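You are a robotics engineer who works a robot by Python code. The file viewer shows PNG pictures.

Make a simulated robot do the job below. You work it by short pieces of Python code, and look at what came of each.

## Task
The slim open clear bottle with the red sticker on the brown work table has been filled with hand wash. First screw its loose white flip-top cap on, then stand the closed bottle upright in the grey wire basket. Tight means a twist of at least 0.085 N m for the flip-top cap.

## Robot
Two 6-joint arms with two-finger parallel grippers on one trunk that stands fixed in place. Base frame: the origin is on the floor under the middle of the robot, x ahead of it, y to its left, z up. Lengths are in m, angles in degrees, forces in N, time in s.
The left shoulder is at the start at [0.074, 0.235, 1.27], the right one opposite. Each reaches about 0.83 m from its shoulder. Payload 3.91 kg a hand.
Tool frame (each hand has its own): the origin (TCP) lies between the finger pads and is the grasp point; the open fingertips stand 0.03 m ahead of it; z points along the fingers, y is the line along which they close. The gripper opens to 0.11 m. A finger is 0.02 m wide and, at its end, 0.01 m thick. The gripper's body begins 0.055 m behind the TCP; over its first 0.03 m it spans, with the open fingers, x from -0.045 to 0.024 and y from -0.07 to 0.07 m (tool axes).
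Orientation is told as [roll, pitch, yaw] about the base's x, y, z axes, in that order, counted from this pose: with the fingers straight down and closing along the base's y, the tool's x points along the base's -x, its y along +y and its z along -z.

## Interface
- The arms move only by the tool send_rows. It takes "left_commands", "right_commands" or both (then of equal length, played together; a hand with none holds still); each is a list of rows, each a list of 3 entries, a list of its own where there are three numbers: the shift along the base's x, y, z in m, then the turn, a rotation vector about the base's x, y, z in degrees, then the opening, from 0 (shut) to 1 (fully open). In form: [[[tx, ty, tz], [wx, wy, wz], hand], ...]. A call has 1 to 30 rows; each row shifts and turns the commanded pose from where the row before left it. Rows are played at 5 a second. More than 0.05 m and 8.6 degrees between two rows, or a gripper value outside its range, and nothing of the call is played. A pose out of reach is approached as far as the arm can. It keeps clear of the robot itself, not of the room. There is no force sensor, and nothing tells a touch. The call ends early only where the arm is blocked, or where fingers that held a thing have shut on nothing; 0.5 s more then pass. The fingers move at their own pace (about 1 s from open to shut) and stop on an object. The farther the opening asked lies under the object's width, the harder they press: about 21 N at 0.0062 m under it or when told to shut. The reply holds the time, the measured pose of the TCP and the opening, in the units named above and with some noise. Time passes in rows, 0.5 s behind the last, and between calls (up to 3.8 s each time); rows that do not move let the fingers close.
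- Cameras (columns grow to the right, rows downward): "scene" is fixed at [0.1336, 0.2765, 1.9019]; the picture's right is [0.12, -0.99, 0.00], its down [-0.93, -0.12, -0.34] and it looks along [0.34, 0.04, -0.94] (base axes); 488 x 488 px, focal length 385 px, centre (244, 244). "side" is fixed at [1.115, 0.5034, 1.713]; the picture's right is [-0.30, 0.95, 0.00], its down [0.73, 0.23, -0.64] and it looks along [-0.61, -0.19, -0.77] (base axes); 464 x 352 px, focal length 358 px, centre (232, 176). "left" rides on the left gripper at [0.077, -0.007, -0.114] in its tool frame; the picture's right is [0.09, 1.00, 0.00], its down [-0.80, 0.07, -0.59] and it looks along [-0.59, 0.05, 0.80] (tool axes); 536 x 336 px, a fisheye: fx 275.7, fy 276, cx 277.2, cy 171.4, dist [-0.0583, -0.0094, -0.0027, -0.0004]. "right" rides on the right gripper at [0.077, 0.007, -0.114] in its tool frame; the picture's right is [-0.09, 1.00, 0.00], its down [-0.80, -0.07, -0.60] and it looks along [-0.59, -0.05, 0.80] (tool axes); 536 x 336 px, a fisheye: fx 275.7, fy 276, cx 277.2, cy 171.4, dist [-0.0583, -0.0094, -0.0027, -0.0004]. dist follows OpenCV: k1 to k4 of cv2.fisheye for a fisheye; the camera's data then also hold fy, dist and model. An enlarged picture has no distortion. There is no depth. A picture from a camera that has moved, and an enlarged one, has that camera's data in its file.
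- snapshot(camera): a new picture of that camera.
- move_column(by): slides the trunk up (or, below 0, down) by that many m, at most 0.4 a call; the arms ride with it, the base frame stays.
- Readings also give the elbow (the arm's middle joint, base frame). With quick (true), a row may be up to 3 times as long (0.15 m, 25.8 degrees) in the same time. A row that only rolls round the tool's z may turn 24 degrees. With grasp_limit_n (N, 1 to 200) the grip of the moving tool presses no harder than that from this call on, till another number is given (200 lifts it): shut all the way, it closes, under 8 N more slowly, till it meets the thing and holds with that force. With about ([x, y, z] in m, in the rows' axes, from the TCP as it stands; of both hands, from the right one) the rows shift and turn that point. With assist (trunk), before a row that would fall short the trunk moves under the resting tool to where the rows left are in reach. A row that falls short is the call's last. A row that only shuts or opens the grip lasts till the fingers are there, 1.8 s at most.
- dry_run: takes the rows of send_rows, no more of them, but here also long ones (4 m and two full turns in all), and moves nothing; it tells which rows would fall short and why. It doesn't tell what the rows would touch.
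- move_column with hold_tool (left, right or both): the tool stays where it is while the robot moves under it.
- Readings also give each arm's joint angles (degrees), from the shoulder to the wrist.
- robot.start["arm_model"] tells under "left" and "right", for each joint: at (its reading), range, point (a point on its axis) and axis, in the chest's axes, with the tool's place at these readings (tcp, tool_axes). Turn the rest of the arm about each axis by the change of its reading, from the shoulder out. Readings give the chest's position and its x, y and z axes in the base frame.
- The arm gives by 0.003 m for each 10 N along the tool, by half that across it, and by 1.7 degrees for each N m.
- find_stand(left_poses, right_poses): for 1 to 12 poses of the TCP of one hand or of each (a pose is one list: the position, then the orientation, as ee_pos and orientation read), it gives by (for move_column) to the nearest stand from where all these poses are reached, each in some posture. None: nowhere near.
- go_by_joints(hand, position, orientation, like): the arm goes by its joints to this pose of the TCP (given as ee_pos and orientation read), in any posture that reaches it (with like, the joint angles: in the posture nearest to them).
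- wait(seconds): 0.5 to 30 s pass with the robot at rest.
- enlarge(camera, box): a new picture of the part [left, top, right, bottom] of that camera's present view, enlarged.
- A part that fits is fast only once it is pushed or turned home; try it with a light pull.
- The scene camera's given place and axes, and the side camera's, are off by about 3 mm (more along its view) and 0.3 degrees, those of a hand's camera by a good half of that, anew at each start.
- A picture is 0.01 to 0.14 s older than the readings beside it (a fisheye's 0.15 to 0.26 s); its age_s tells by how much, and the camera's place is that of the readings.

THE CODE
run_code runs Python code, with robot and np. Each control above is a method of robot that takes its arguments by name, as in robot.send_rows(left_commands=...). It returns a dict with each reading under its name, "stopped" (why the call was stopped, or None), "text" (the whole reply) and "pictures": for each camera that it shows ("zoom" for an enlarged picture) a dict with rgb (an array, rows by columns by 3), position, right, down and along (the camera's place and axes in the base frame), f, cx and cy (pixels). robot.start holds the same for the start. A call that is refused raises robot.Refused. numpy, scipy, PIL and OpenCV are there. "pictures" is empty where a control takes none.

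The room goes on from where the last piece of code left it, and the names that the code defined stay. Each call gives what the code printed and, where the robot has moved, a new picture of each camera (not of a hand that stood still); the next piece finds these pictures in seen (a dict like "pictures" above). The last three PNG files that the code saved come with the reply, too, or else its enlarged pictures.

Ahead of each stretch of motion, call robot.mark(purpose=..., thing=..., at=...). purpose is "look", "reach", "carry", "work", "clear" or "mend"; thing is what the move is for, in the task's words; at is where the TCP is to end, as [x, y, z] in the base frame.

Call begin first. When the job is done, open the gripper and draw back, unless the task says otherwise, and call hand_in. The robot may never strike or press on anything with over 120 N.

Request:
begin()

```text
The code runs in /workdir/runs/start0.
t: 0.0
left_ee_pos: [0.2562, 0.7885, 0.9876]
left_orientation: [0.0, 0.1, 0.0]
left_width: 0.11
left_joint angles: [-21.0, 88.6, 0.0, 55.3, 101.6, -73.0, -41.9]
left_elbow: [0.0581, 0.5854, 1.2594]
right_ee_pos: [0.6407, -0.2343, 0.8677]
right_orientation: [0.0, 0.0, 0.0]
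right_width: 0.11
right_joint angles: [44.0, 8.8, 0.0, 55.4, 10.5, -98.4, 5.4]
right_elbow: [0.3505, -0.256, 1.0379]
trunk travel left (down, up): [-0.764, 0.176]
chest position: [0.0052, 0.0043, 1.269]
chest axes: [[1.0, 0.0, -0.0034], [0.0, 1.0, -0.0023], [0.0034, 0.0023, 1.0]]
at 0 s; pictures: scene, right, left, side
```

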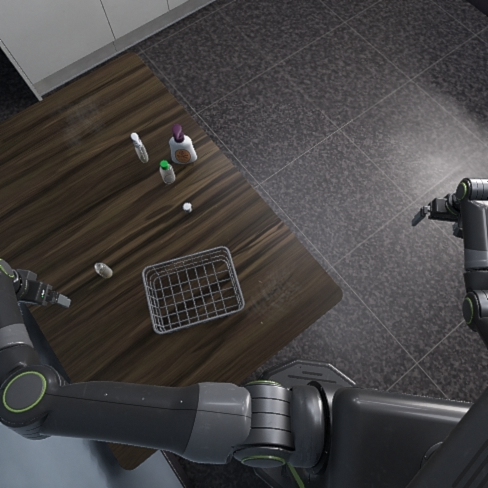

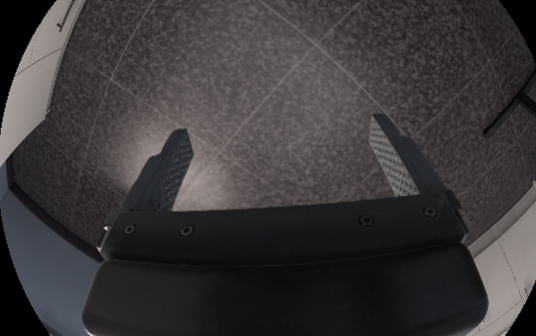

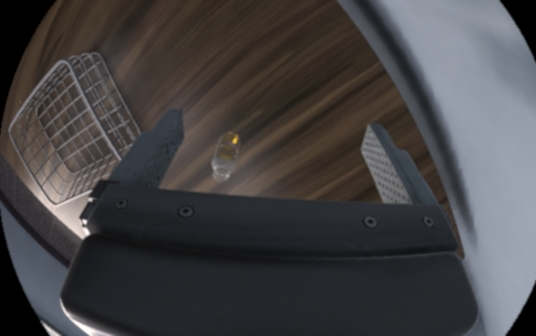

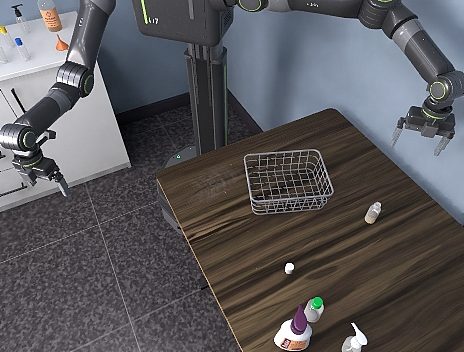

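```python
from PIL import Image
import json
print({k:v for k,v in robot.start.items() if k not in('pictures',)})
for k,p in robot.start['pictures'].items():
    print(k,{a:b for a,b in p.items() if a!='rgb'})
Z={}
def zoom(cam,box,name):
    r=robot.enlarge(camera=cam,box=box)
    p=r['pictures']['zoom']; Z[name]=p
    Image.fromarray(p['rgb']).save(name+'.png')
    print(name,p['rgb'].shape,{a:b for a,b in p.items() if a!='rgb'})
    return p
zoom('scene',[74,240,134,300],'sc_b')
zoom('side',[343,185,403,240],'si_b')
zoom('left',[185,115,275,195],'l_b')
```

```text
{'stopped': None, 'text': 't: 0.0\nleft_ee_pos: [0.2562, 0.7885, 0.9876]\nleft_orientation: [0.0, 0.1, 0.0]\nleft_width: 0.11\nleft_joint angles: [-21.0, 88.6, 0.0, 55.3, 101.6, -73.0, -41.9]\nleft_elbow: [0.0581, 0.5854, 1.2594]\nright_ee_pos: [0.6407, -0.2343, 0.8677]\nright_orientation: [0.0, 0.0, 0.0]\nright_width: 0.11\nright_joint angles: [44.0, 8.8, 0.0, 55.4, 10.5, -98.4, 5.4]\nright_elbow: [0.3505, -0.256, 1.0379]\ntrunk travel left (down, up): [-0.764, 0.176]\nchest position: [0.0052, 0.0043, 1.269]\nchest axes: [[1.0, 0.0, -0.0034], [0.0, 1.0, -0.0023], [0.0034, 0.0023, 1.0]]', 't': 0.0, 'left_ee_pos': [0.2562, 0.7885, 0.9876], 'left_orientation': [0.0, 0.1, 0.0], 'left_width': 0.11, 'left_joint angles': [-21.0, 88.6, 0.0, 55.3, 101.6, -73.0, -41.9], 'left_elbow': [0.0581, 0.5854, 1.2594], 'right_ee_pos': [0.6407, -0.2343, 0.8677], 'right_orientation': [0.0, 0.0, 0.0], 'right_width': 0.11, 'right_joint angles': [44.0, 8.8, 0.0, 55.4, 10.5, -98.4, 5.4], 'right_elbow': [0.3505, -0.256, 1.0379], 'trunk travel left (down, up)': [-0.764, 0.176], 'chest position': [0.0052, 0.0043, 1.269], 'chest axes': [[1.0, 0.0, -0.0034], [0.0, 1.0, -0.0023], [0.0034, 0.0023, 1.0]], 'arm_model': {'left': {'at': [-21.04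, 88.58, 0.0, 55.34, 101.55, -72.96, -41.89], 'range': [[-66.0, 170.0], [-23.0, 147.0], [0.0, 0.0], [2.0, 144.0], [-164.0, 164.0], [-115.0, 115.0], [-172.0, 172.0]], 'point': [[0.0757, 0.162, 0.0008], [0.0695, 0.2318, 0.0021], [0.0592, 0.3363, 0.0015], [0.0541, 0.5819, -0.0066], [0.108, 0.6566, -0.0294], [0.2487, 0.7827, -0.0859], [0.249, 0.783, -0.1408]], 'axis': [[0.0008, -0.9683, -0.2497], [0.9345, 0.0896, -0.3445], [0.0, 0.0, 0.0], [-0.3424, -0.0384, -0.9388], [-0.7133, -0.6397, 0.2864], [0.6677, -0.7444, 0.0003], [-0.0054, -0.0044, 1.0]], 'slides': [False, False, False, False, False, False, False], 'tcp': [0.2497, 0.7836, -0.2758], 'tool_axes': [[-1.0, 0.0001, -0.0054], [0.0, 1.0, 0.0044], [0.0054, 0.0044, -1.0]]}, 'right': {'at': [44.03, 8.85, 0.0, 55.44, 10.51, -98.36, 5.42], 'range': [[-66.0, 170.0], [-23.0, 147.0], [0.0, 0.0], [2.0, 144.0], [-164.0, 164.0], [-115.0, 115.0], [-172.0, 172.0]], 'point': [[0.0757, -0.168, 0.0001], [0.0877, -0.2368, 0.0047], [0.1606, -0.2455, -0.0704], [0.3451, -0.2624, -0.232], [0.4397, -0.257, -0.2374], [0.6337, -0.2386, -0.2076], [0.6341, -0.2384, -0.2626]], 'axis': [[-0.0008, -0.9695, 0.2451], [-0.7167, -0.1704, -0.6763], [0.0, 0.0, 0.0], [0.0657, -0.9819, 0.1777], [0.9841, 0.0933, 0.1514], [0.0948, -0.9955, -0.0027], [0.0058, 0.0033, -1.0]], 'slides': [False, False, False, False, False, False, False], 'tcp': [0.6348, -0.238, -0.3976], 'tool_axes': [[-1.0, -0.0003, -0.0058], [-0.0003, 1.0, 0.0033], [0.0058, 0.0033, -1.0]]}}}
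scene {'position': array([0.1336, 0.2765, 1.9019]), 'right': array([ 0.1233, -0.9924,  0.    ]), 'down': array([-0.9333, -0.116 , -0.3398]), 'along': array([ 0.3372,  0.0419, -0.9405]), 'f': 385.0, 'cx': 244.0, 'cy': 244.0, 'age_s': 0.035}
right {'position': array([ 0.564 , -0.2275,  0.9816]), 'right': array([0.0877, 0.9961, 0.    ]), 'down': array([ 0.8011, -0.0706,  0.5944]), 'along': array([ 0.5921, -0.0522, -0.8041]), 'f': 275.7, 'cx': 277.2, 'cy': 171.4, 'fy': 276.0, 'dist': array([-0.0583, -0.0094, -0.0027, -0.0004]), 'model': 'fisheye', 'age_s': 0.186}
left {'position': array([0.1798, 0.7811, 1.1005]), 'right': array([-0.0882,  0.9961, -0.0012]), 'down': array([0.8011, 0.0717, 0.5941]), 'along': array([ 0.5919,  0.0514, -0.8044]), 'f': 275.7, 'cx': 277.2, 'cy': 171.4, 'fy': 276.0, 'dist': array([-0.0583, -0.0094, -0.0027, -0.0004]), 'model': 'fisheye', 'age_s': 0.243}
side {'position': array([1.115 , 0.5034, 1.713 ]), 'right': array([-0.3024,  0.9532,  0.    ]), 'down': array([ 0.7335,  0.2327, -0.6386]), 'along': array([-0.6087, -0.1931, -0.7696]), 'f': 358.5, 'cx': 232.0, 'cy': 176.0, 'age_s': 0.028}
sc_b (488, 488, 3) {'position': array([0.1336, 0.2765, 1.9019]), 'right': array([ 0.1233, -0.9924,  0.    ]), 'down': array([-0.9333, -0.116 , -0.3398]), 'along': array([ 0.3372,  0.0419, -0.9405]), 'f': 3131.4, 'cx': 1382.7, 'cy': 32.5, 'age_s': 0.035}
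si_b (352, 464, 3) {'position': array([1.115 , 0.5034, 1.713 ]), 'right': array([-0.3024,  0.9532,  0.    ]), 'down': array([ 0.7335,  0.2327, -0.6386]), 'along': array([-0.6087, -0.1931, -0.7696]), 'f': 2294.5, 'cx': -670.4, 'cy': -57.6, 'age_s': 0.028}
l_b (536, 536, 3) {'position': array([0.1798, 0.7811, 1.1005]), 'right': array([-0.0882,  0.9961, -0.0012]), 'down': array([0.8011, 0.0717, 0.5941]), 'along': array([ 0.5919,  0.0514, -0.8044]), 'f': 1540.4, 'cx': 548.5, 'cy': 366.3, 'age_s': 0.243}
at 0 s; pictures: sc_b.png, si_b.png, l_b.png
```

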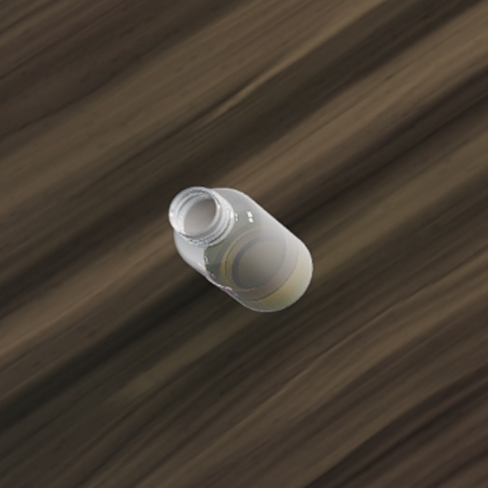

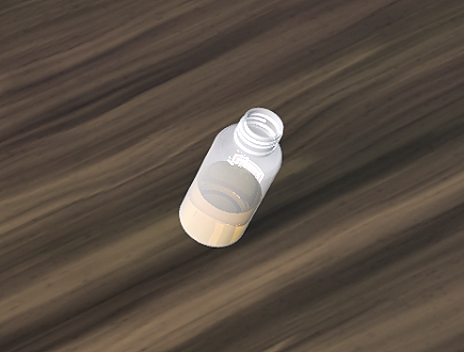

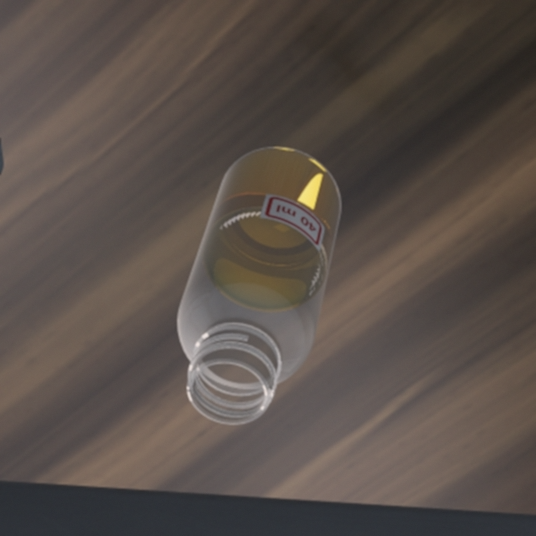

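```python
zoom('scene',[167,187,207,227],'sc_c')
zoom('side',[269,253,309,283],'si_c')
zoom('scene',[115,110,225,220],'sc_o')
```

```text
sc_c (488, 488, 3) {'position': array([0.1336, 0.2765, 1.9019]), 'right': array([ 0.1233, -0.9924,  0.    ]), 'down': array([-0.9333, -0.116 , -0.3398]), 'along': array([ 0.3372,  0.0419, -0.9405]), 'f': 4697.1, 'cx': 939.4, 'cy': 695.4, 'age_s': 0.035}
si_c (352, 464, 3) {'position': array([1.115 , 0.5034, 1.713 ]), 'right': array([-0.3024,  0.9532,  0.    ]), 'down': array([ 0.7335,  0.2327, -0.6386]), 'along': array([-0.6087, -0.1931, -0.7696]), 'f': 4158.9, 'cx': -429.2, 'cy': -891.2, 'age_s': 0.028}
sc_o (488, 488, 3) {'position': array([0.1336, 0.2765, 1.9019]), 'right': array([ 0.1233, -0.9924,  0.    ]), 'down': array([-0.9333, -0.116 , -0.3398]), 'along': array([ 0.3372,  0.0419, -0.9405]), 'f': 1708.0, 'cx': 572.3, 'cy': 594.5, 'age_s': 0.035}
at 0 s; pictures: sc_c.png, si_c.png, sc_o.png
```

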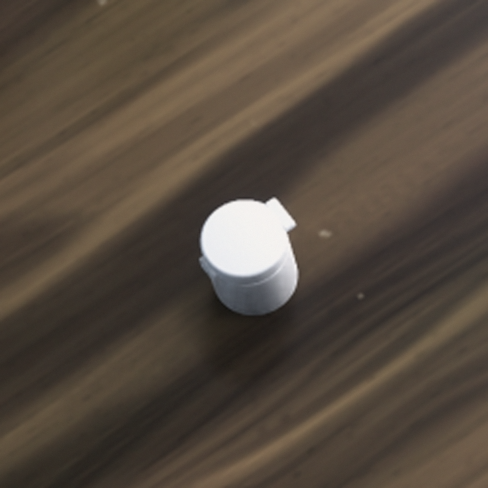

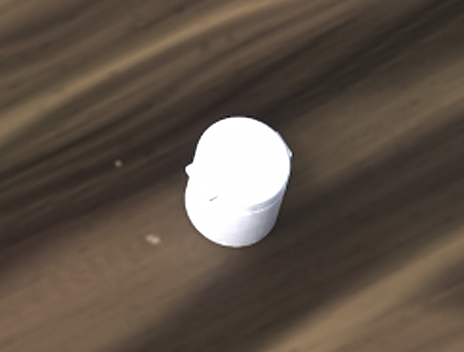

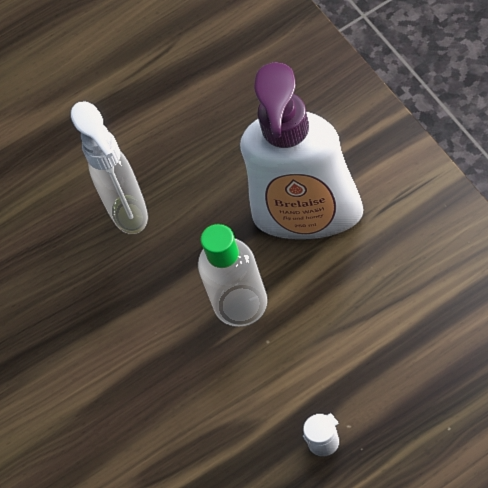

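```python
zoom('scene',[130,230,255,355],'sc_k')
zoom('side',[230,135,350,226],'si_k')
zoom('side',[0,0,100,76],'si_far')
```

```text
sc_k (488, 488, 3) {'position': array([0.1336, 0.2765, 1.9019]), 'right': array([ 0.1233, -0.9924,  0.    ]), 'down': array([-0.9333, -0.116 , -0.3398]), 'along': array([ 0.3372,  0.0419, -0.9405]), 'f': 1503.1, 'cx': 445.1, 'cy': 54.7, 'age_s': 0.035}
si_k (352, 464, 3) {'position': array([1.115 , 0.5034, 1.713 ]), 'right': array([-0.3024,  0.9532,  0.    ]), 'down': array([ 0.7335,  0.2327, -0.6386]), 'along': array([-0.6087, -0.1931, -0.7696]), 'f': 1386.3, 'cx': 7.7, 'cy': 158.6, 'age_s': 0.028}
si_far (352, 464, 3) {'position': array([1.115 , 0.5034, 1.713 ]), 'right': array([-0.3024,  0.9532,  0.    ]), 'down': array([ 0.7335,  0.2327, -0.6386]), 'along': array([-0.6087, -0.1931, -0.7696]), 'f': 1660.5, 'cx': 1074.5, 'cy': 815.2, 'age_s': 0.028}
at 0 s; pictures: sc_k.png, si_k.png, si_far.png
```

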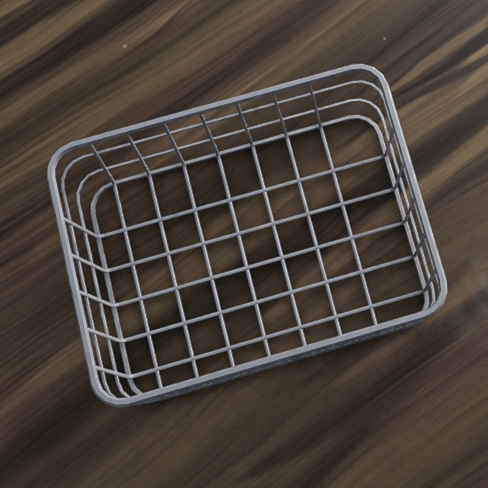

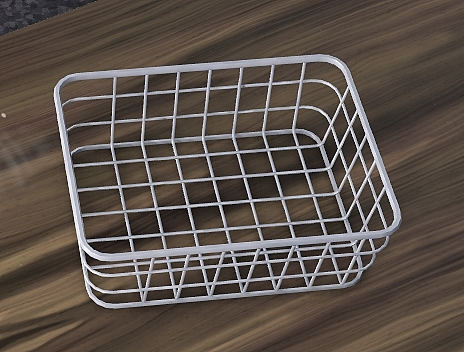

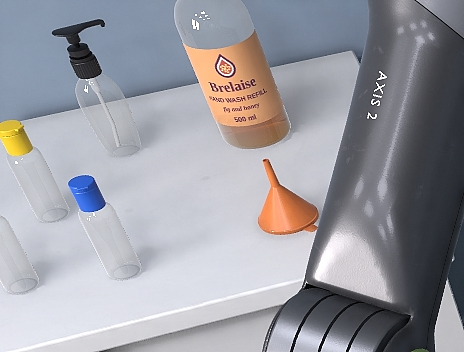

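```python
import cv2
from scipy.spatial.transform import Rotation as Rot
np.set_printoptions(precision=4,suppress=True)
def ray(p,u,v):
    if p.get('model')=='fisheye':
        K=np.array([[p['f'],0,p['cx']],[0,p['fy'],p['cy']],[0,0,1]])
        x,y=cv2.fisheye.undistortPoints(np.array([[[u,v]]],float),K,np.array(p['dist'],float)).ravel()
    else: x=(u-p['cx'])/p['f'];y=(v-p['cy'])/p['f']
    d=np.array(p['along'])+x*np.array(p['right'])+y*np.array(p['down'])
    return np.array(p['position']),d/np.linalg.norm(d)
def proj(p,X):
    X=np.atleast_2d(X)-np.array(p['position'])
    c=np.c_[X@p['right'],X@p['down'],X@p['along']]
    if p.get('model')=='fisheye':
        K=np.array([[p['f'],0,p['cx']],[0,p['fy'],p['cy']],[0,0,1]])
        return cv2.fisheye.projectPoints(c[None],np.zeros(3),np.zeros(3),K,np.array(p['dist'],float))[0][0]
    return np.c_[p['cx']+p['f']*c[:,0]/c[:,2],p['cy']+p['f']*c[:,1]/c[:,2]]
def tri(*obs):
    A=np.zeros((3,3));b=np.zeros(3);rs=[]
    for p,u,v in obs:
        o,d=ray(p,u,v);M=np.eye(3)-np.outer(d,d);A+=M;b+=M@o;rs.append((o,M))
    X=np.linalg.solve(A,b)
    return X,np.array([np.linalg.norm(M@(X-o)) for o,M in rs])
def onz(p,u,v,z):
    o,d=ray(p,u,v);return o+d*(z-o[2])/d[2]
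print('mouth',tri((Z['sc_b'],195,212),(Z['si_b'],263,125),(Z['l_b'],228,391)))
print('mouth',tri((Z['sc_b'],195,212),(Z['si_b'],263,125)))
print('mouth',tri((Z['si_b'],263,125),(Z['l_b'],228,391)))
print('mouth',tri((Z['sc_b'],195,212),(Z['l_b'],228,391)))
print('cap top',tri((Z['sc_c'],244,238),(Z['si_c'],242,161)))
print('speck',tri((Z['sc_c'],324,233),(Z['si_c'],153,239)))
print('speck',tri((Z['sc_c'],360,296),(Z['si_c'],118,163)))
P=robot.start['pictures']
print('table corner',tri((P['scene'],342,296),(P['side'],157,173)))
print('table corner',tri((P['scene'],124,469),(P['side'],333,109)))
for a,b in [((57,155),(393,228)),((378,71),(89,249)),((441,309),(61,81)),((101,397),(340,62))]:
    print('basket',tri((Z['sc_k'],*a),(Z['si_k'],*b)))
print('green',tri((Z['sc_o'],218,239),(P['side'],317,302)))
print('purple',tri((Z['sc_o'],275,80),(P['side'],298,325)))
print('white',tri((Z['sc_o'],86,115),(P['side'],362,340)))
```

```text
mouth (array([0.3936, 0.7315, 0.8338]), array([0.0043, 0.0004, 0.0045]))
mouth (array([0.3963, 0.7318, 0.8378]), array([0.001, 0.001]))
mouth (array([0.3912, 0.7306, 0.8316]), array([0.0019, 0.0019]))
mouth (array([0.3939, 0.7313, 0.8333]), array([0.0044, 0.0044]))
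cap top (array([0.6411, 0.5237, 0.7783]), array([0.0006, 0.0006]))
speck (array([0.6559, 0.5077, 0.7548]), array([0.0007, 0.0007]))
speck (array([0.6389, 0.4951, 0.7545]), array([0.0007, 0.0007]))
table corner (array([0.4184, 0.0086, 0.748 ]), array([0.0031, 0.0031]))
table corner (array([-0.1136,  0.5562,  0.7541]), array([0.0059, 0.0059]))
basket (array([0.4013, 0.5952, 0.8415]), array([0.001, 0.001]))
basket (array([0.4943, 0.3721, 0.8426]), array([0.0003, 0.0003]))
basket (array([0.3249, 0.3021, 0.8366]), array([0.0011, 0.0011]))
basket (array([0.2343, 0.5278, 0.8415]), array([0.0014, 0.0014]))
green (array([0.7468, 0.6046, 0.8478]), array([0.0014, 0.0014]))
purple (array([0.8369, 0.5674, 0.9147]), array([0.003, 0.003]))
white (array([0.8149, 0.707 , 0.8812]), array([0.0007, 0.0007]))
at 0 s; pictures: none, as the robot has not moved
```

```python
zoom('side',[364,70,464,170],'si_gl')
zoom('side',[0,110,110,210],'si_gr')
zoom('scene',[398,160,488,250],'sc_gr')
print(robot.find_stand(left_poses=[[0.641,0.524,0.785,0,0,0]]))
print(robot.find_stand(right_poses=[[0.641,0.524,0.785,0,-90,53]]))
print(robot.find_stand(right_poses=[[0.394,0.731,0.80,0,-90,70]]))
```

```text
si_gl (352, 464, 3) {'position': array([1.115 , 0.5034, 1.713 ]), 'right': array([-0.3024,  0.9532,  0.    ]), 'down': array([ 0.7335,  0.2327, -0.6386]), 'along': array([-0.6087, -0.1931, -0.7696]), 'f': 1262.0, 'cx': -352.6, 'cy': 373.1, 'age_s': 0.028}
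si_gr (352, 464, 3) {'position': array([1.115 , 0.5034, 1.713 ]), 'right': array([-0.3024,  0.9532,  0.    ]), 'down': array([ 0.7335,  0.2327, -0.6386]), 'along': array([-0.6087, -0.1931, -0.7696]), 'f': 1262.0, 'cx': 816.6, 'cy': 232.3, 'age_s': 0.028}
sc_gr (488, 488, 3) {'position': array([0.1336, 0.2765, 1.9019]), 'right': array([ 0.1233, -0.9924,  0.    ]), 'down': array([-0.9333, -0.116 , -0.3398]), 'along': array([ 0.3372,  0.0419, -0.9405]), 'f': 2087.6, 'cx': -835.0, 'cy': 455.5, 'age_s': 0.035}
{'stopped': None, 'text': 'by: None', 'by': None, 'pictures': {}}
{'stopped': None, 'text': 'by: None', 'by': None, 'pictures': {}}
{'stopped': None, 'text': 'by: None', 'by': None, 'pictures': {}}
at 0 s; pictures: scene, side, si_gl.png, si_gr.png, sc_gr.png
```

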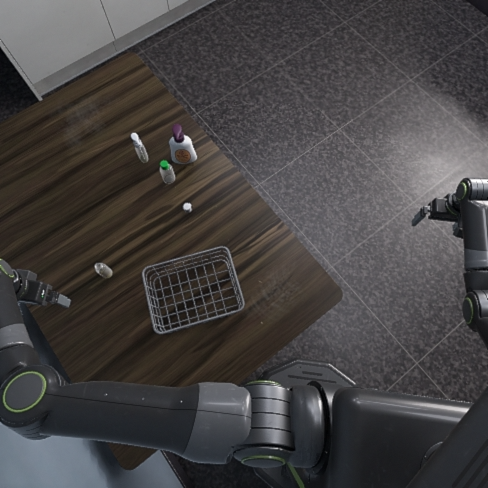

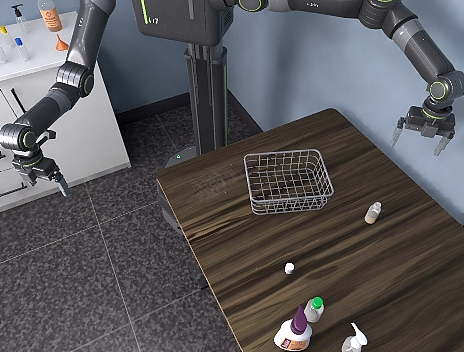

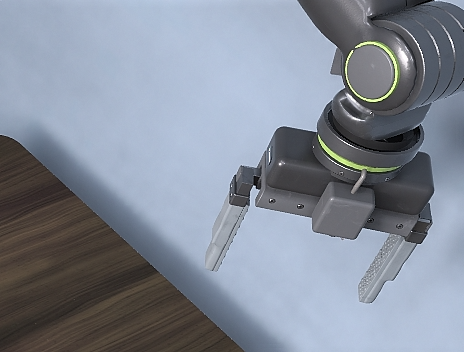

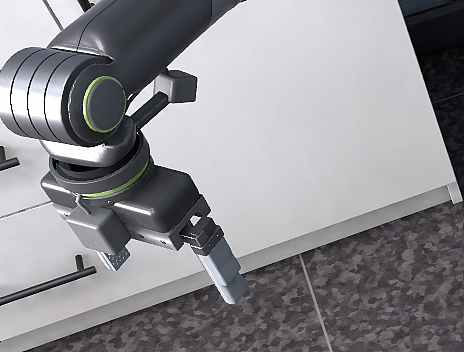

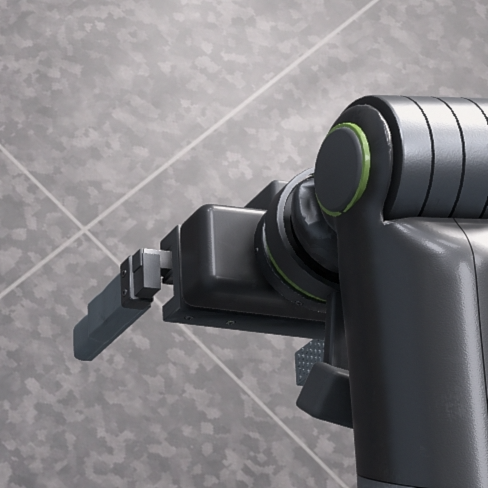

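```python
from scipy.optimize import least_squares
AM=robot.start['arm_model']
R0=np.diag([-1.,1,-1])
def Rof(o): return Rot.from_euler('xyz',o,degrees=True).as_matrix()@R0
def oof(R): return Rot.from_matrix(R@R0.T).as_euler('xyz',degrees=True)
def Rz(a): return Rot.from_euler('z',a,degrees=True).as_matrix()
CH=np.array(robot.start['chest position']); CA=np.array(robot.start['chest axes']).T
def fk(h,q,ch=None,ca=None):
    m=AM[h]; ch=CH if ch is None else ch; ca=CA if ca is None else ca
    R=np.eye(3);t=np.zeros(3);pts=[]
    for i in range(7):
        p=np.array(m['point'][i]);a=np.array(m['axis'][i])
        pts.append(R@p+t)
        if np.linalg.norm(a)<.5: continue
        Ri=Rot.from_rotvec(a/np.linalg.norm(a)*np.radians(q[i]-m['at'][i])).as_matrix()
        t=t+R@(p-Ri@p);R=R@Ri
    return ch+ca@(R@np.array(m['tcp'])+t), ca@R@np.array(m['tool_axes']).T, ch+np.array(pts)@ca.T
for h in('left','right'):
    p,R,pts=fk(h,robot.start[h+'_joint angles']);print(p,oof(R),pts)
idx=[0,1,3,4,5,6]
def ik(h,p,R,q0,dz=0,bounded=True):
    rg=np.array(AM[h]['range'])[idx]
    def full(x):
        q=np.zeros(7);q[idx]=x;return q
    def f(x):
        pp,RR,_=fk(h,full(x),CH+[0,0,dz]);return np.r_[(pp-p)*1000,np.degrees(Rot.from_matrix(RR@R.T).as_rotvec())*3]
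    x0=np.clip(np.array(q0,float)[idx],rg[:,0]+.1,rg[:,1]-.1)
    s=least_squares(f,x0,bounds=(rg[:,0],rg[:,1]),max_nfev=60)
    return full(s.x),np.linalg.norm(s.fun)
for tilt in(3,5,8,10,15,20,25):
    print(tilt,robot.find_stand(left_poses=[[0.641-0.02*np.sin(np.radians(tilt)),0.524,0.785,0,-tilt,27]])['by'])
print('tab',onz(Z['sc_c'],286,211,0.778),'hinge',onz(Z['sc_c'],203,267,0.775),'c',onz(Z['sc_c'],244,238,0.778))
```

```text
[0.2542 0.7873 0.9909] [ 0.0905 -0.1521  0.0222] [[0.0809 0.1663 1.2692]
 [0.0747 0.2361 1.2703]
 [0.0644 0.3406 1.2695]
 [0.0594 0.5862 1.261 ]
 [0.1132 0.6609 1.2379]
 [0.2537 0.7869 1.1808]
 [0.2539 0.7871 1.1259]]
[ 0.6381 -0.2342  0.8692] [ 0.077  -0.0217  0.0548] [[ 0.0809 -0.1637  1.2692]
 [ 0.0929 -0.2325  1.2739]
 [ 0.1655 -0.2413  1.1986]
 [ 0.3494 -0.2584  1.0362]
 [ 0.4439 -0.2529  1.0304]
 [ 0.6381 -0.2344  1.0592]
 [ 0.6382 -0.2343  1.0042]]
3 None
5 None
8 -0.3
10 -0.3
15 -0.3
20 -0.3
25 -0.3
tab [0.6503 0.5147 0.778 ] hinge [0.6329 0.5343 0.775 ] c [0.6412 0.5244 0.778 ]
at 0 s; pictures: scene, side
```

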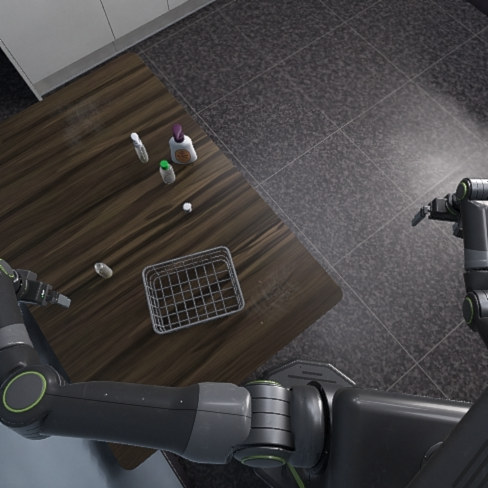

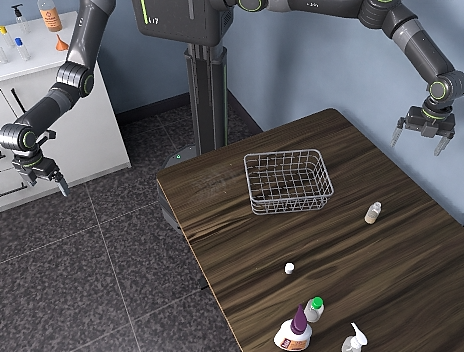

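```python
def Rax(az,ang):
    # lean the tool so the fingers point towards azimuth az by ang
    a=np.radians(az); ax=np.array([np.sin(a),-np.cos(a),0]);return Rot.from_rotvec(ax*np.radians(ang)).as_matrix()
print((Rax(27,10)@R0)[:,2])
capc=np.array([0.639,0.524,0.763])
for dz in(0,-.05,-.1,-.15,-.2,-.25,-.3):
    for tilt in(0,3,6,9,12,16,20,25,30):
        R=Rax(27,tilt)@Rof([0,0,-48]);p=capc-R[:,2]*0.021
        q,e=ik('left',p,R,[70,25,0,20,0,-80,0],dz)
        if e<0.5:
            print(dz,tilt,q.round(0),round(e,1),fk('left',q,CH+[0,0,dz])[2][3])
            if q[3]>30:break
```

```text
[ 0.1547  0.0788 -0.9848]
0 16 [ 45.  31.   0.  17.  26. -53. -70.] 0.0 [0.3467 0.3853 1.0843]
0 20 [ 39.  31.   0.  30.  24. -55. -66.] 0.0 [0.3187 0.3916 1.0561]
0 25 [ 34.  30.   0.  38.  23. -53. -62.] 0.0 [0.2952 0.3947 1.036 ]
-0.05 9 [ 49.  33.   0.  21.  26. -68. -70.] 0.0 [0.3559 0.3949 1.0556]
-0.05 12 [ 44.  33.   0.  31.  26. -69. -67.] 0.0 [0.3357 0.4011 1.0331]
-0.1 3 [ 55.  35.   0.  18.  26. -78. -71.] 0.0 [0.3728 0.3986 1.0391]
-0.1 6 [ 49.  35.   0.  30.  27. -80. -68.] 0.0 [0.3518 0.4071 1.0115]
-0.15 0 [ 56.  37.   0.  24.  26. -88. -70.] 0.0 [0.3747 0.4066 1.0034]
-0.15 3 [ 51.  38.   0.  34.  27. -89. -67.] 0.0 [0.358  0.4145 0.9802]
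-0.2 0 [ 56.  39.   0.  34.  27. -97. -68.] 0.0 [0.3688 0.418  0.9568]
-0.25 0 [  58.   41.    0.   38.   28. -104.  -66.] 0.0 [0.3706 0.4249 0.9225]
-0.3 0 [  62.   43.    0.   40.   28. -109.  -66.] 0.0 [0.3761 0.4281 0.8952]
at 0 s; pictures: none, as the robot has not moved
```

```python
S=robot.start
def pose(h,s=None):
    s=S if s is None else s
    return np.array(s[h+'_ee_pos']),Rof(s[h+'_orientation'])
def longrows(p,R,wps):
    rows=[]
    for p2,R2,g in wps:
        rows.append([list(map(float,np.array(p2)-p)),list(map(float,np.degrees(Rot.from_matrix(R2@R.T).as_rotvec()))),g]);p=np.array(p2);R=R2
    return rows
for tilt in(0,3,6,10):
    R=Rax(27,tilt)@Rof([0,0,-48]);p=capc-R[:,2]*0.021
    print(tilt,robot.dry_run(left_commands=longrows(*pose('left'),[(p,R,1)]))['text'])
for dz in(-.1,-.15,-.2,-.25,-.3):
    for ex in (0,.005,.01,.015,.02,.025,.03):
        q,e=ik('left',capc+[ex*.89,ex*.45,.021],Rof([0,0,-48]),[60,35,0,40,20,-90,-60],dz)
        print(dz,ex,q.round(0),round(e,1))
        if e>1:break
```

```text
0 left hand would fall short: row 1 (row 1: the arm is stretched; short by 0.087 m and 8.0 degrees; the last pose is in reach with the trunk moved by -0.15 m; with assist the robot looks for a place from which the rows are in reach)
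3 left hand would fall short: row 1 (row 1: the arm is stretched; short by 0.067 m and 6.0 degrees; the last pose is in reach with the trunk moved by -0.1 m; with assist the robot looks for a place from which the rows are in reach)
6 left hand would fall short: row 1 (row 1: joint 3 at its end (1 is at the shoulder); short by 0.047 m and 4.0 degrees; the last pose is in reach with the trunk moved by -0.1 m; with assist the robot looks for a place from which the rows are in reach)
10 left hand would fall short: row 1 (row 1: the arm is stretched; short by 0.022 m and 2.0 degrees; the last pose is in reach with the trunk moved by -0.05 m; with assist the robot looks for a place from which the rows are in reach)
-0.1 0 [ 60.  35.   0.   7.  25. -74. -74.] 4.9
-0.15 0 [ 56.  37.   0.  24.  26. -88. -70.] 0.0
-0.15 0.005 [ 60.  37.   0.  16.  25. -84. -72.] 0.0
-0.15 0.01 [ 64.  37.   0.   7.  23. -79. -75.] 1.9
-0.2 0 [ 56.  39.   0.  34.  27. -97. -68.] 0.0
-0.2 0.005 [ 58.  39.   0.  29.  26. -95. -69.] 0.0
-0.2 0.01 [ 60.  39.   0.  24.  25. -93. -70.] 0.0
-0.2 0.015 [ 64.  39.   0.  17.  24. -89. -72.] 0.0
-0.2 0.02 [ 69.  39.   0.   7.  22. -84. -75.] 1.6
-0.25 0 [  58.   41.    0.   38.   28. -104.  -66.] 0.0
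-0.25 0.005 [  60.   41.    0.   35.   27. -102.  -68.] 0.0
-0.25 0.01 [  62.   41.    0.   31.   26. -100.  -69.] 0.0
-0.25 0.015 [ 64.  41.   0.  26.  24. -98. -70.] 0.0
-0.25 0.02 [ 67.  40.   0.  20.  23. -95. -72.] 0.0
-0.25 0.025 [ 73.  40.   0.   7.  20. -88. -75.] 0.6
-0.25 0.03 [ 73.  40.   0.   7.  20. -88. -75.] 3.9
-0.3 0 [  62.   43.    0.   40.   28. -109.  -66.] 0.0
-0.3 0.005 [  63.   43.    0.   37.   26. -108.  -67.] 0.0
-0.3 0.01 [  65.   42.    0.   33.   25. -106.  -68.] 0.0
-0.3 0.015 [  67.   42.    0.   29.   24. -104.  -70.] 0.0
-0.3 0.02 [  70.   42.    0.   24.   22. -101.  -71.] 0.0
-0.3 0.025 [ 74.  42.   0.  16.  20. -97. -73.] 0.0
-0.3 0.03 [ 78.  41.   0.   7.  18. -92. -75.] 2.1
at 0 s; pictures: scene, side
```

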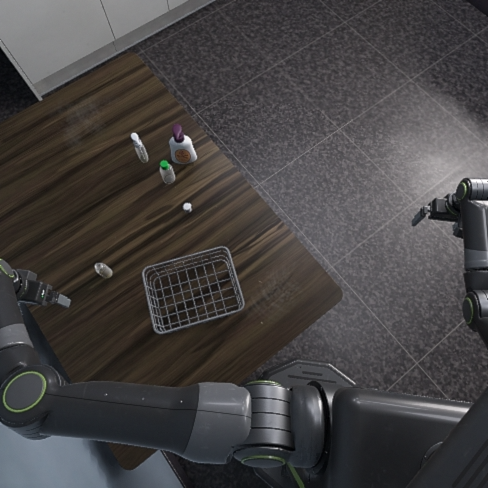

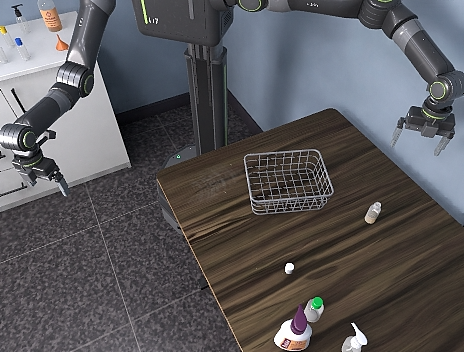

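```python
for uv in[(137,53),(250,188),(340,290),(338,304),(250,375),(124,469),(30,310)]: print(uv,onz(P['scene'],*uv,0.752))
def Rside(az,dn):
    # fingers point to azimuth az, dn degrees below level, camera on top
    a=np.radians(az);d=np.radians(dn)
    z=np.array([np.cos(a)*np.cos(d),np.sin(a)*np.cos(d),-np.sin(d)])
    x=np.array([np.cos(a)*np.sin(d),np.sin(a)*np.sin(d),np.cos(d)])
    return np.c_[x,np.cross(z,x),z]
dz=-.18
rng=np.random.default_rng(0)
def allik(h,p,R,dz,n=14):
    out=[];rg=np.array(AM[h]['range'])
    for i in range(n):
        q0=np.array([40,10,0,60,0,0,0.]);q0[4:]=rng.uniform(rg[4:,0],rg[4:,1])
        q,e=ik(h,np.array(p),R,q0,dz)
        if e<.5 and not any(np.abs(q-o).max()<2 for o in out): out.append(q)
    return out
for W in([.45,.12],[.5,.15],[.42,.1]):
    print('W',W)
    for z in(.86,.93):
        q,e=ik('left',np.r_[W,z],Rof([0,0,0]),[20,10,0,90,0,-100,0],dz);print(' L',z,q.round(),round(e,1),fk('left',q,CH+[0,0,dz])[2][3])
    for az in(45,70,90,110):
        for q in allik('right',np.r_[W,.795],Rside(az,15),dz): print(' R',az,q.round(),fk('right',q,CH+[0,0,dz])[2][[3,5]].ravel())
for nm,p in(('bottle',[.393,.731,.84]),('basket',[.365,.45,.865]),('basket',[.40,.48,.865]),('basket up',[.40,.48,.98])):
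    q,e=ik('left',np.array(p),Rof([0,0,0]),[20,40,0,90,30,-100,0],dz);print(nm,q.round(),round(e,1),fk('left',q,CH+[0,0,dz])[2][3])
```

```text
(137, 53) [1.2746 0.8355 0.752 ]
(250, 188) [0.7464 0.3324 0.752 ]
(340, 290) [0.4342 0.0193 0.752 ]
(338, 304) [0.3904 0.0236 0.752 ]
(250, 375) [0.1571 0.2623 0.752 ]
(124, 469) [-0.1154  0.5626  0.752 ]
(30, 310) [0.2587 0.9369 0.752 ]
W [0.45, 0.12]
 L 0.86 [  19.  -23.    0.  122.  -27. -115.  -10.] 85.8 [0.1957 0.0941 0.7888]
 L 0.93 [  31.   24.    0.  127.   69. -115.   54.] 121.1 [0.2833 0.3619 0.8279]
 R 110 [  25.  -19.    0.   78. -119.  103.  -79.] [ 0.2321 -0.1096  0.7959  0.5129 -0.0524  0.8441]
 R 110 [  25.  -19.    0.   78.   61. -103.  101.] [ 0.2319 -0.1096  0.7959  0.5127 -0.0525  0.8441]
W [0.5, 0.15]
 L 0.86 [  25.  -23.    0.  115.  -38. -115.  -12.] 77.1 [0.2253 0.0905 0.8028]
 L 0.93 [  34.   22.    0.  117.   59. -115.   43.] 108.8 [0.3032 0.3514 0.8386]
 R 90 [  24.  -23.    0.   79. -127.   84.  -75.] [ 0.219  -0.0913  0.7982  0.5001 -0.0335  0.8441]
 R 90 [ 24. -23.   0.  79.  53. -84. 105.] [ 0.2189 -0.0913  0.7981  0.5    -0.0336  0.8441]
 R 110 [  37.  -17.    0.   61. -116.   94.  -84.] [ 0.2869 -0.1121  0.8279  0.5629 -0.0224  0.8441]
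 R 110 [ 37. -17.   0.  61.  64. -95.  96.] [ 0.2868 -0.1121  0.8277  0.5627 -0.0225  0.8441]
W [0.42, 0.1]
 L 0.86 [  14.  -23.    0.  127.  -19. -115.   -8.] 99.0 [0.1722 0.0963 0.7803]
 L 0.93 [  29.   24.    0.  133.   73. -115.   60.] 129.2 [0.2748 0.3642 0.823 ]
 R 110 [  19.  -20.    0.   87. -120.  107.  -78.] [ 0.201  -0.1084  0.7833  0.4829 -0.0724  0.8441]
 R 110 [  19.  -20.    0.   87.   60. -107.  102.] [ 0.2009 -0.1084  0.7832  0.4827 -0.0725  0.8441]
bottle [ 16.  75.   0.  56.  70. -95. -29.] 0.0 [0.1502 0.5721 1.0131]
basket [  2.  79.   0. 120.  81. -97.  31.] 0.0 [0.1069 0.5792 1.0204]
basket [   9.   73.    0.  110.   77. -104.   22.] 0.0 [0.131  0.5692 0.9901]
basket up [  20.   85.    0.  110.   93. -110.   26.] 0.0 [0.1459 0.5811 1.0714]
at 0 s; pictures: none, as the robot has not moved
```

```python
def margin(h,q):
    rg=np.array(AM[h]['range'])[idx];x=np.array(q)[idx];return np.minimum(x-rg[:,0],rg[:,1]-x)
C0=np.array([0.414,-0.001]);e1=np.array([.713,.701]);e2=np.array([-.69,.724])
for dz in(0,-.05,-.1,-.14):
  print('dz',dz)
  for a in(.08,.14,.2,.26):
    W=C0+a*e1+.06*e2
    s=''
    for z in(.85,.89):
        q,e=ik('left',np.r_[W,z],Rof([0,0,0]),[20,0,0,90,0,-100,0],dz);s+=f' L{z} {q.round()} e{e:.0f}'
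    print(W,s)
    for az in(45,60,75,90,105):
        q,e=ik('right',np.r_[W,.795],Rside(az,15),[25,-15,0,70,55,-90,100],dz)
        if e<.5: print('     R',az,q.round(),fk('right',q,CH+[0,0,dz])[2][[3,5]].ravel())
```

```text
dz 0
[0.4296 0.0985]  L0.85 [  10.  -23.    0.  102.  -24. -111.   -2.] e1 L0.89 [  12.  -23.    0.  107.  -23. -115.   -3.] e13
     R 75 [  2. -19.   0.  72.  60. -66.  79.] [ 0.1104 -0.1174  0.9397  0.3821 -0.0788  0.8441]
     R 90 [ 11. -16.   0.  63.  62. -77.  77.] [ 0.1608 -0.1375  0.9412  0.4296 -0.085   0.8441]
     R 105 [ 21. -13.   0.  50.  63. -86.  71.] [ 0.218  -0.1467  0.9569  0.4771 -0.0788  0.8441]
[0.4724 0.1406]  L0.85 [  17.  -12.    0.   96.  -12. -113.    3.] e0 L0.89 [  17.  -14.    0.  102.  -15. -115.    1.] e14
     R 75 [ 12. -20.   0.  58.  63. -58.  78.] [ 0.1649 -0.109   0.9519  0.4249 -0.0367  0.8441]
     R 90 [ 23. -16.   0.  46.  66. -69.  73.] [ 0.2214 -0.1263  0.9647  0.4724 -0.043   0.8441]
     R 105 [ 39. -14.   0.  21.  71. -76.  61.] [ 0.301  -0.1294  1.0112  0.5199 -0.0367  0.8441]
[0.5152 0.1826]  L0.85 [  23.   -2.    0.   88.   -1. -111.    6.] e0 L0.89 [  24.   -2.    0.   94.   -1. -115.    6.] e10
     R 75 [ 26. -20.   0.  38.  72. -49.  71.] [ 0.2345 -0.1017  0.9806  0.4677  0.0054  0.8441]
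[0.558  0.2247]  L0.85 [  29.    5.    0.   78.    7. -107.    6.] e0 L0.89 [  31.    6.    0.   83.    8. -114.    7.] e0
dz -0.05
[0.4296 0.0985]  L0.85 [  12.  -23.    0.  108.  -23. -115.   -4.] e18 L0.89 [  12.  -23.    0.  114.  -22. -115.   -5.] e42
     R 75 [ -1. -23.   0.  84.  53. -72.  88.] [ 0.0969 -0.0982  0.8963  0.3821 -0.0788  0.8441]
     R 90 [  8. -18.   0.  75.  58. -82.  86.] [ 0.1456 -0.1236  0.8924  0.4296 -0.085   0.8441]
     R 105 [ 18. -15.   0.  64.  61. -92.  81.] [ 0.1984 -0.137   0.9022  0.4771 -0.0788  0.8441]
[0.4724 0.1406]  L0.85 [  17.  -15.    0.  104.  -17. -115.   -0.] e19 L0.89 [  17.  -20.    0.  110.  -26. -115.   -5.] e36
     R 90 [ 19. -19.   0.  61.  59. -75.  84.] [ 0.1986 -0.1147  0.9099  0.4724 -0.043   0.8441]
     R 105 [ 30. -16.   0.  46.  64. -84.  77.] [ 0.258  -0.1256  0.9334  0.5199 -0.0367  0.8441]
[0.5152 0.1826]  L0.85 [  24.   -2.    0.   95.   -1. -115.    6.] e15 L0.89 [  24.   -3.    0.  101.   -2. -115.    6.] e37
     R 90 [ 32. -19.   0.  41.  66. -65.  78.] [ 0.2638 -0.1064  0.9448  0.5152 -0.0009  0.8441]
[0.558  0.2247]  L0.85 [  32.    6.    0.   85.    8. -115.    8.] e1 L0.89 [  32.    8.    0.   90.   12. -115.    9.] e22
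     R 75 [ 39. -22.   0.  28.  75. -44.  74.] [ 0.2834 -0.0825  0.9707  0.5104  0.0474  0.8441]
dz -0.1
[0.4296 0.0985]  L0.85 [  13.  -23.    0.  115.  -22. -115.   -5.] e47 L0.89 [  14.  -23.    0.  120.  -21. -115.   -6.] e70
     R 90 [  7. -21.   0.  86.  54. -88.  94.] [ 0.14   -0.109   0.8466  0.4296 -0.085   0.8441]
     R 105 [ 17. -17.   0.  75.  59. -97.  90.] [ 0.1906 -0.1263  0.8529  0.4771 -0.0788  0.8441]
[0.4724 0.1406]  L0.85 [  18.  -21.    0.  111.  -29. -115.   -7.] e40 L0.89 [  19.  -23.    0.  115.  -33. -115.  -10.] e56
     R 90 [ 17. -21.   0.  73.  55. -80.  93.] [ 0.1883 -0.1018  0.8616  0.4724 -0.043   0.8441]
     R 105 [ 27. -18.   0.  60.  61. -89.  87.] [ 0.2427 -0.1171  0.8782  0.5199 -0.0367  0.8441]
[0.5152 0.1826]  L0.85 [  24.   -3.    0.  103.   -2. -115.    6.] e42 L0.89 [  25.   -5.    0.  108.   -7. -115.    4.] e63
     R 90 [ 29. -21.   0.  56.  59. -71.  90.] [ 0.2444 -0.0969  0.8879  0.5152 -0.0009  0.8441]
     R 105 [ 42. -17.   0.  36.  67. -79.  80.] [ 0.3076 -0.1067  0.927   0.5627  0.0053  0.8441]
[0.558  0.2247]  L0.85 [  32.    9.    0.   91.   13. -115.   10.] e27 L0.89 [  33.   12.    0.   95.   20. -115.   13.] e46
     R 90 [ 47. -20.   0.  27.  72. -60.  79.] [ 0.3193 -0.0874  0.9487  0.5579  0.0411  0.8441]
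dz -0.14
[0.4296 0.0985]  L0.85 [  14.  -23.    0.  120.  -21. -115.   -6.] e70 L0.89 [  15.  -23.    0.  124.  -20. -115.   -7.] e91
     R 90 [  8. -23.   0.  93.  52. -92. 100.] [ 0.1411 -0.0974  0.8116  0.4296 -0.085   0.8441]
     R 105 [  17.  -18.    0.   83.   59. -100.   97.] [ 0.1905 -0.1179  0.8159  0.4771 -0.0788  0.8441]
[0.4724 0.1406]  L0.85 [  19.  -23.    0.  115.  -33. -115.  -10.] e56 L0.89 [  21.  -23.    0.  119.  -33. -115.  -11.] e74
     R 105 [ 27. -19.   0.  68.  60. -93.  94.] [ 0.2387 -0.1099  0.8391  0.5199 -0.0367  0.8441]
[0.5152 0.1826]  L0.85 [  25.   -5.    0.  108.   -7. -115.    4.] e63 L0.89 [  28.   12.    0.  110.   31. -115.   22.] e80
     R 90 [ 28. -23.   0.  64.  55. -75.  97.] [ 0.2382 -0.0886  0.8487  0.5152 -0.0009  0.8441]
     R 105 [ 40. -18.   0.  48.  64. -83.  89.] [ 0.295  -0.1025  0.8787  0.5627  0.0053  0.8441]
[0.558  0.2247]  L0.85 [  33.   12.    0.   95.   20. -115.   13.] e46 L0.89 [  35.   17.    0.   99.   31. -115.   19.] e63
     R 90 [ 43. -21.   0.  42.  64. -64.  91.] [ 0.3004 -0.084   0.8934  0.5579  0.0411  0.8441]
at 0 s; pictures: none, as the robot has not moved
```

```python
from scipy.interpolate import PchipInterpolator, CubicSpline
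CMD={h:[*pose(h),1.0] for h in('left','right')}
CMD['left'][1]=Rof([0,0,0])
def ease(n,ramp=.3):
    t=(np.arange(n)+.5)/n
    v=np.minimum(1,np.minimum(t,1-t)/ramp);v=np.sin(v*np.pi/2)
    return np.cumsum(v)/v.sum()
def bez(pts,s):
    pts=[np.array(p,float) for p in pts]
    while len(pts)>1: pts=[a*(1-s)+b*s for a,b in zip(pts,pts[1:])]
    return pts[0]
def path(h,p,R=None,g=None,n=10,ctrl=(),rv=None,start=None):
    p0,Ra,g0=CMD[h] if start is None else start
    R=Ra if R is None else R; g=g0 if g is None else g
    w=Rot.from_matrix(R@Ra.T).as_rotvec() if rv is None else np.radians(rv)
    u=np.linspace(0,1,200);C=np.array([bez([p0,*ctrl,p],s) for s in u])
    L=np.r_[0,np.cumsum(np.linalg.norm(np.diff(C,axis=0),axis=1))]+u*1e-9
    return [(np.array([np.interp(s*L[-1],L,C[:,k]) for k in range(3)]),Rot.from_rotvec(w*s).as_matrix()@Ra,float(g0+(g-g0)*s)) for s in ease(n)]
def rows_of(h,wps):
    r=longrows(CMD[h][0],CMD[h][1],wps)
    for x in r: x[2]=float(np.clip(x[2],0,1))
    return r
def dry(**k):
    a={h+'_commands':rows_of(h,w) for h,w in k.items()}
    for h,r in a.items(): print(h,'max step',max(np.linalg.norm(x[0]) for x in r).round(4),max(np.linalg.norm(x[1]) for x in r).round(2))
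    t=robot.dry_run(**a)['text'];print(t);return t
def go(left=None,right=None,**kw):
    global S
    k={h:w for h,w in(('left',left),('right',right)) if w}
    S=robot.send_rows(**{h+'_commands':rows_of(h,w) for h,w in k.items()},**kw)
    for h,w in k.items(): CMD[h]=[np.array(w[-1][0]),w[-1][1],w[-1][2]]
    print(S['text']);print('stopped',S['stopped'])
    for h in k: print(h,'cmd',CMD[h][0],oof(CMD[h][1]))
    return S
tgt=[.392,.731,.895]
w=path('left',tgt,Rof([0,0,40]),.6,n=9,ctrl=[[.37,.74,.97]])
dry(left=w)
robot.mark(purpose='reach',thing='slim open clear bottle with the red sticker',at=tgt)
go(left=w)
```

```text
left_commands max step 0.0259 5.64
every row is in reach
t: 3.3
left_ee_pos: [0.3911, 0.7283, 0.8977]
left_orientation: [0.1, 0.0, 40.0]
left_width: 0.0651
left_joint angles: [14.6, 64.4, 0.0, 46.7, 62.0, -83.8, 5.1]
left_elbow: [0.1619, 0.5483, 1.131]
right_ee_pos: [0.641, -0.2346, 0.868]
right_orientation: [0.0, 0.0, 0.0]
right_width: 0.11
right_joint angles: [44.0, 8.8, 0.0, 55.6, 10.4, -98.5, 5.4]
right_elbow: [0.3505, -0.256, 1.0379]
left joints allow a turn about the tool's z of: [170.0, -160.0]
trunk travel left (down, up): [-0.764, 0.176]
chest position: [0.0051, 0.0026, 1.2684]
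chest axes: [[1.0, 0.0, -0.004], [0.0, 1.0, -0.0021], [0.004, 0.0021, 1.0]]
stopped None
left cmd [0.392 0.731 0.895] [ 0.  0. 40.]
at 3 s; pictures: scene, left, side
```

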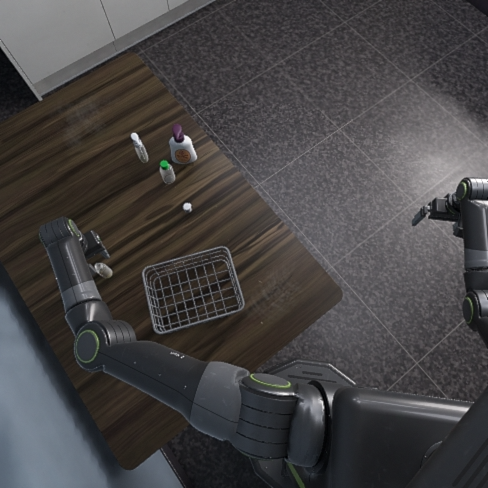

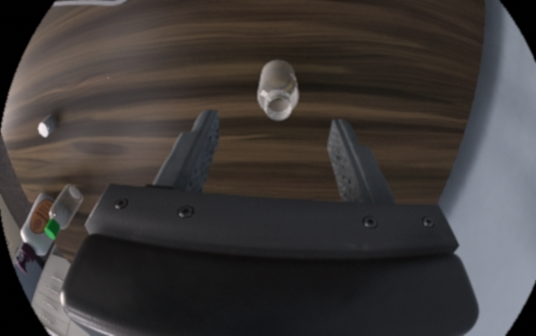

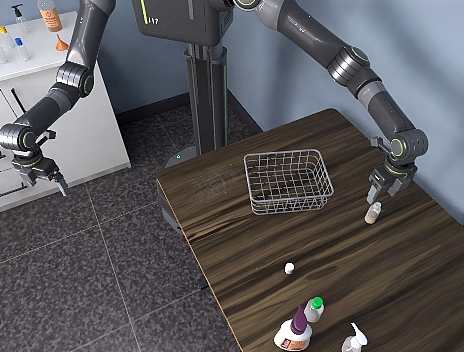

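```python
r=robot.snapshot(camera='left');print(r['text']);L1=r['pictures']['left']
zoom('left',[233,45,323,135],'l_b2')
zoom('left',[22,100,72,150],'l_c2')
zoom('left',[180,40,380,220],'l_f2')
```

```text
taken
l_b2 (536, 536, 3) {'position': array([0.3362, 0.6745, 1.0106]), 'right': array([-0.7077,  0.7065, -0.0005]), 'down': array([0.5681, 0.5696, 0.594 ]), 'along': array([ 0.42  ,  0.42  , -0.8045]), 'f': 1434.1, 'cx': 263.0, 'cy': 726.6, 'age_s': 0.25}
l_c2 (536, 536, 3) {'position': array([0.3362, 0.6745, 1.0106]), 'right': array([-0.7077,  0.7065, -0.0005]), 'down': array([0.5681, 0.5696, 0.594 ]), 'along': array([ 0.42  ,  0.42  , -0.8045]), 'f': 799.2, 'cx': 1320.7, 'cy': 493.2, 'age_s': 0.25}
l_f2 (536, 536, 3) {'position': array([0.3362, 0.6745, 1.0106]), 'right': array([-0.7077,  0.7065, -0.0005]), 'down': array([0.5681, 0.5696, 0.594 ]), 'along': array([ 0.42  ,  0.42  , -0.8045]), 'f': 628.6, 'cx': 259.4, 'cy': 384.8, 'age_s': 0.25}
at 3 s; pictures: l_b2.png, l_c2.png, l_f2.png
```

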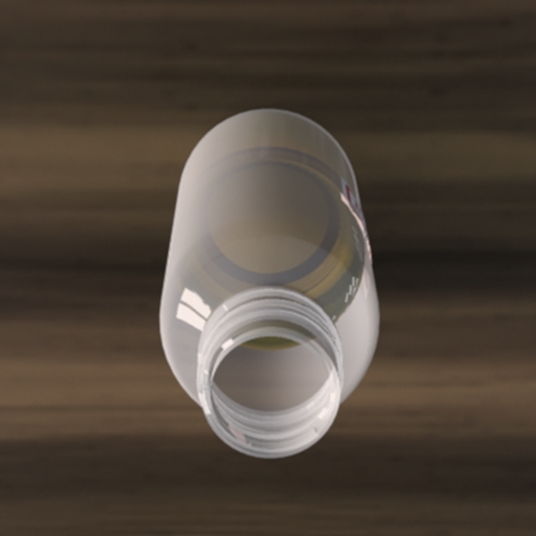

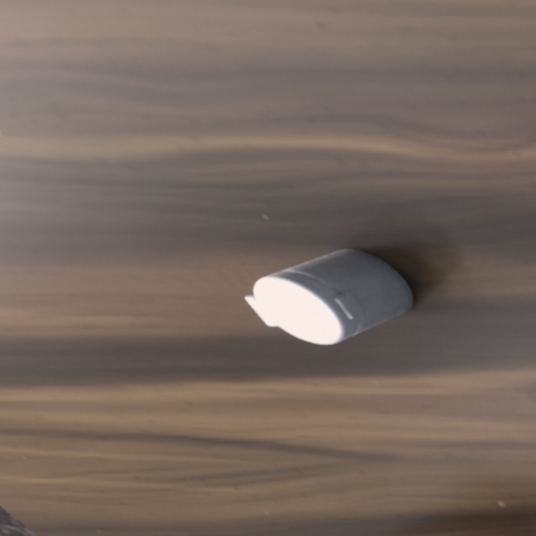

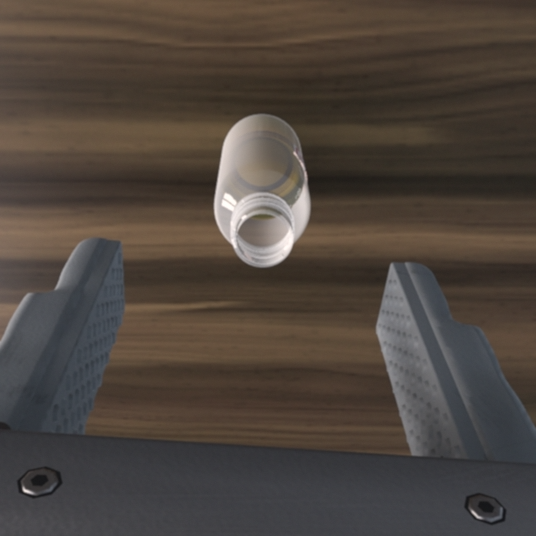

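```python
def camtcp(p,h='left'):
    sg=1 if h=='left' else -1
    Bc=np.c_[p['right'],p['down'],p['along']]
    Tc=np.c_[[.088*sg,.9961,0],[-.8011,.0708*sg,-.5943],[-.592,.0523*sg,.8042]]
    R=Bc@Tc.T;R=Rot.from_matrix(R).as_matrix()
    return np.array(p['position'])-R@np.array([.077,-.007*sg,-.114]),R
p,R=camtcp(Z['l_b2']);print(p,oof(R));p,R=camtcp(L1);print(p,oof(R));p,R=camtcp(seen['left']);print(p,oof(R))
print('mouth',tri((Z['l_b2'],270,395),(Z['l_b'],228,391)))
print('mouth',tri((Z['l_b2'],270,395),(Z['si_b'],263,125)))
print('mouth',tri((Z['l_b2'],270,395),(Z['sc_b'],195,212)))
print('cap',tri((Z['l_c2'],298,310),(Z['sc_c'],244,238)),tri((Z['l_c2'],298,310),(Z['si_c'],242,161)))
print('speck',tri((Z['l_c2'],265,216),(Z['sc_c'],360,296)))
def circ(c,r,n=60,R=np.eye(3)):
    a=np.linspace(0,2*np.pi,n);return np.array(c)+(np.c_[np.cos(a),np.sin(a),0*a]*r)@R.T
def over(p,curves,name=None,sc=1):
    im=cv2.resize(p['rgb'],None,fx=sc,fy=sc,interpolation=cv2.INTER_CUBIC).copy()
    for c in curves:
        uv=proj(p,c)*sc
        cv2.polylines(im,[np.round((uv-.5)*16).astype(np.int32)],False,(255,0,0),1,cv2.LINE_AA,4)
    if name: Image.fromarray(im).save(name+'.png')
    return im
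def tips(p,R,w):
    return [np.array([p+R@np.array([x,s*w/2,z]) for x,z in((.01,0),(.01,.03),(-.01,.03),(-.01,0))]) for s in(1,-1)]
M=tri((Z['l_b2'],270,395),(Z['l_b'],228,391))[0]
def bot(M,H=.083,rb=.016): return [circ(M,.0087),circ(M-[0,0,H],rb),circ(M-[0,0,.025],rb)]
ims=[over(Z[k],bot(M)) for k in('l_b','l_b2')]
Image.fromarray(np.hstack(ims)).save('o1.png')
over(Z['l_f2'],tips(*camtcp(Z['l_f2']),.0655),'o2');
```

```text
[0.3907 0.7293 0.8966] [-0.0339  0.0212 39.9995]
[0.3907 0.7293 0.8966] [-0.0339  0.0212 39.9995]
[0.3907 0.7293 0.8966] [-0.0339  0.0212 39.9995]
mouth (array([0.3897, 0.7292, 0.8332]), array([0.0003, 0.0003]))
mouth (array([0.3908, 0.7316, 0.8303]), array([0.0012, 0.0012]))
mouth (array([0.3917, 0.7293, 0.8405]), array([0.0042, 0.0042]))
cap (array([0.6391, 0.5222, 0.7759]), array([0.0036, 0.0036])) (array([0.638 , 0.5214, 0.7735]), array([0.0019, 0.0019]))
speck (array([0.6364, 0.4938, 0.7525]), array([0.0036, 0.0036]))
at 3 s; pictures: o1.png, o2.png
```

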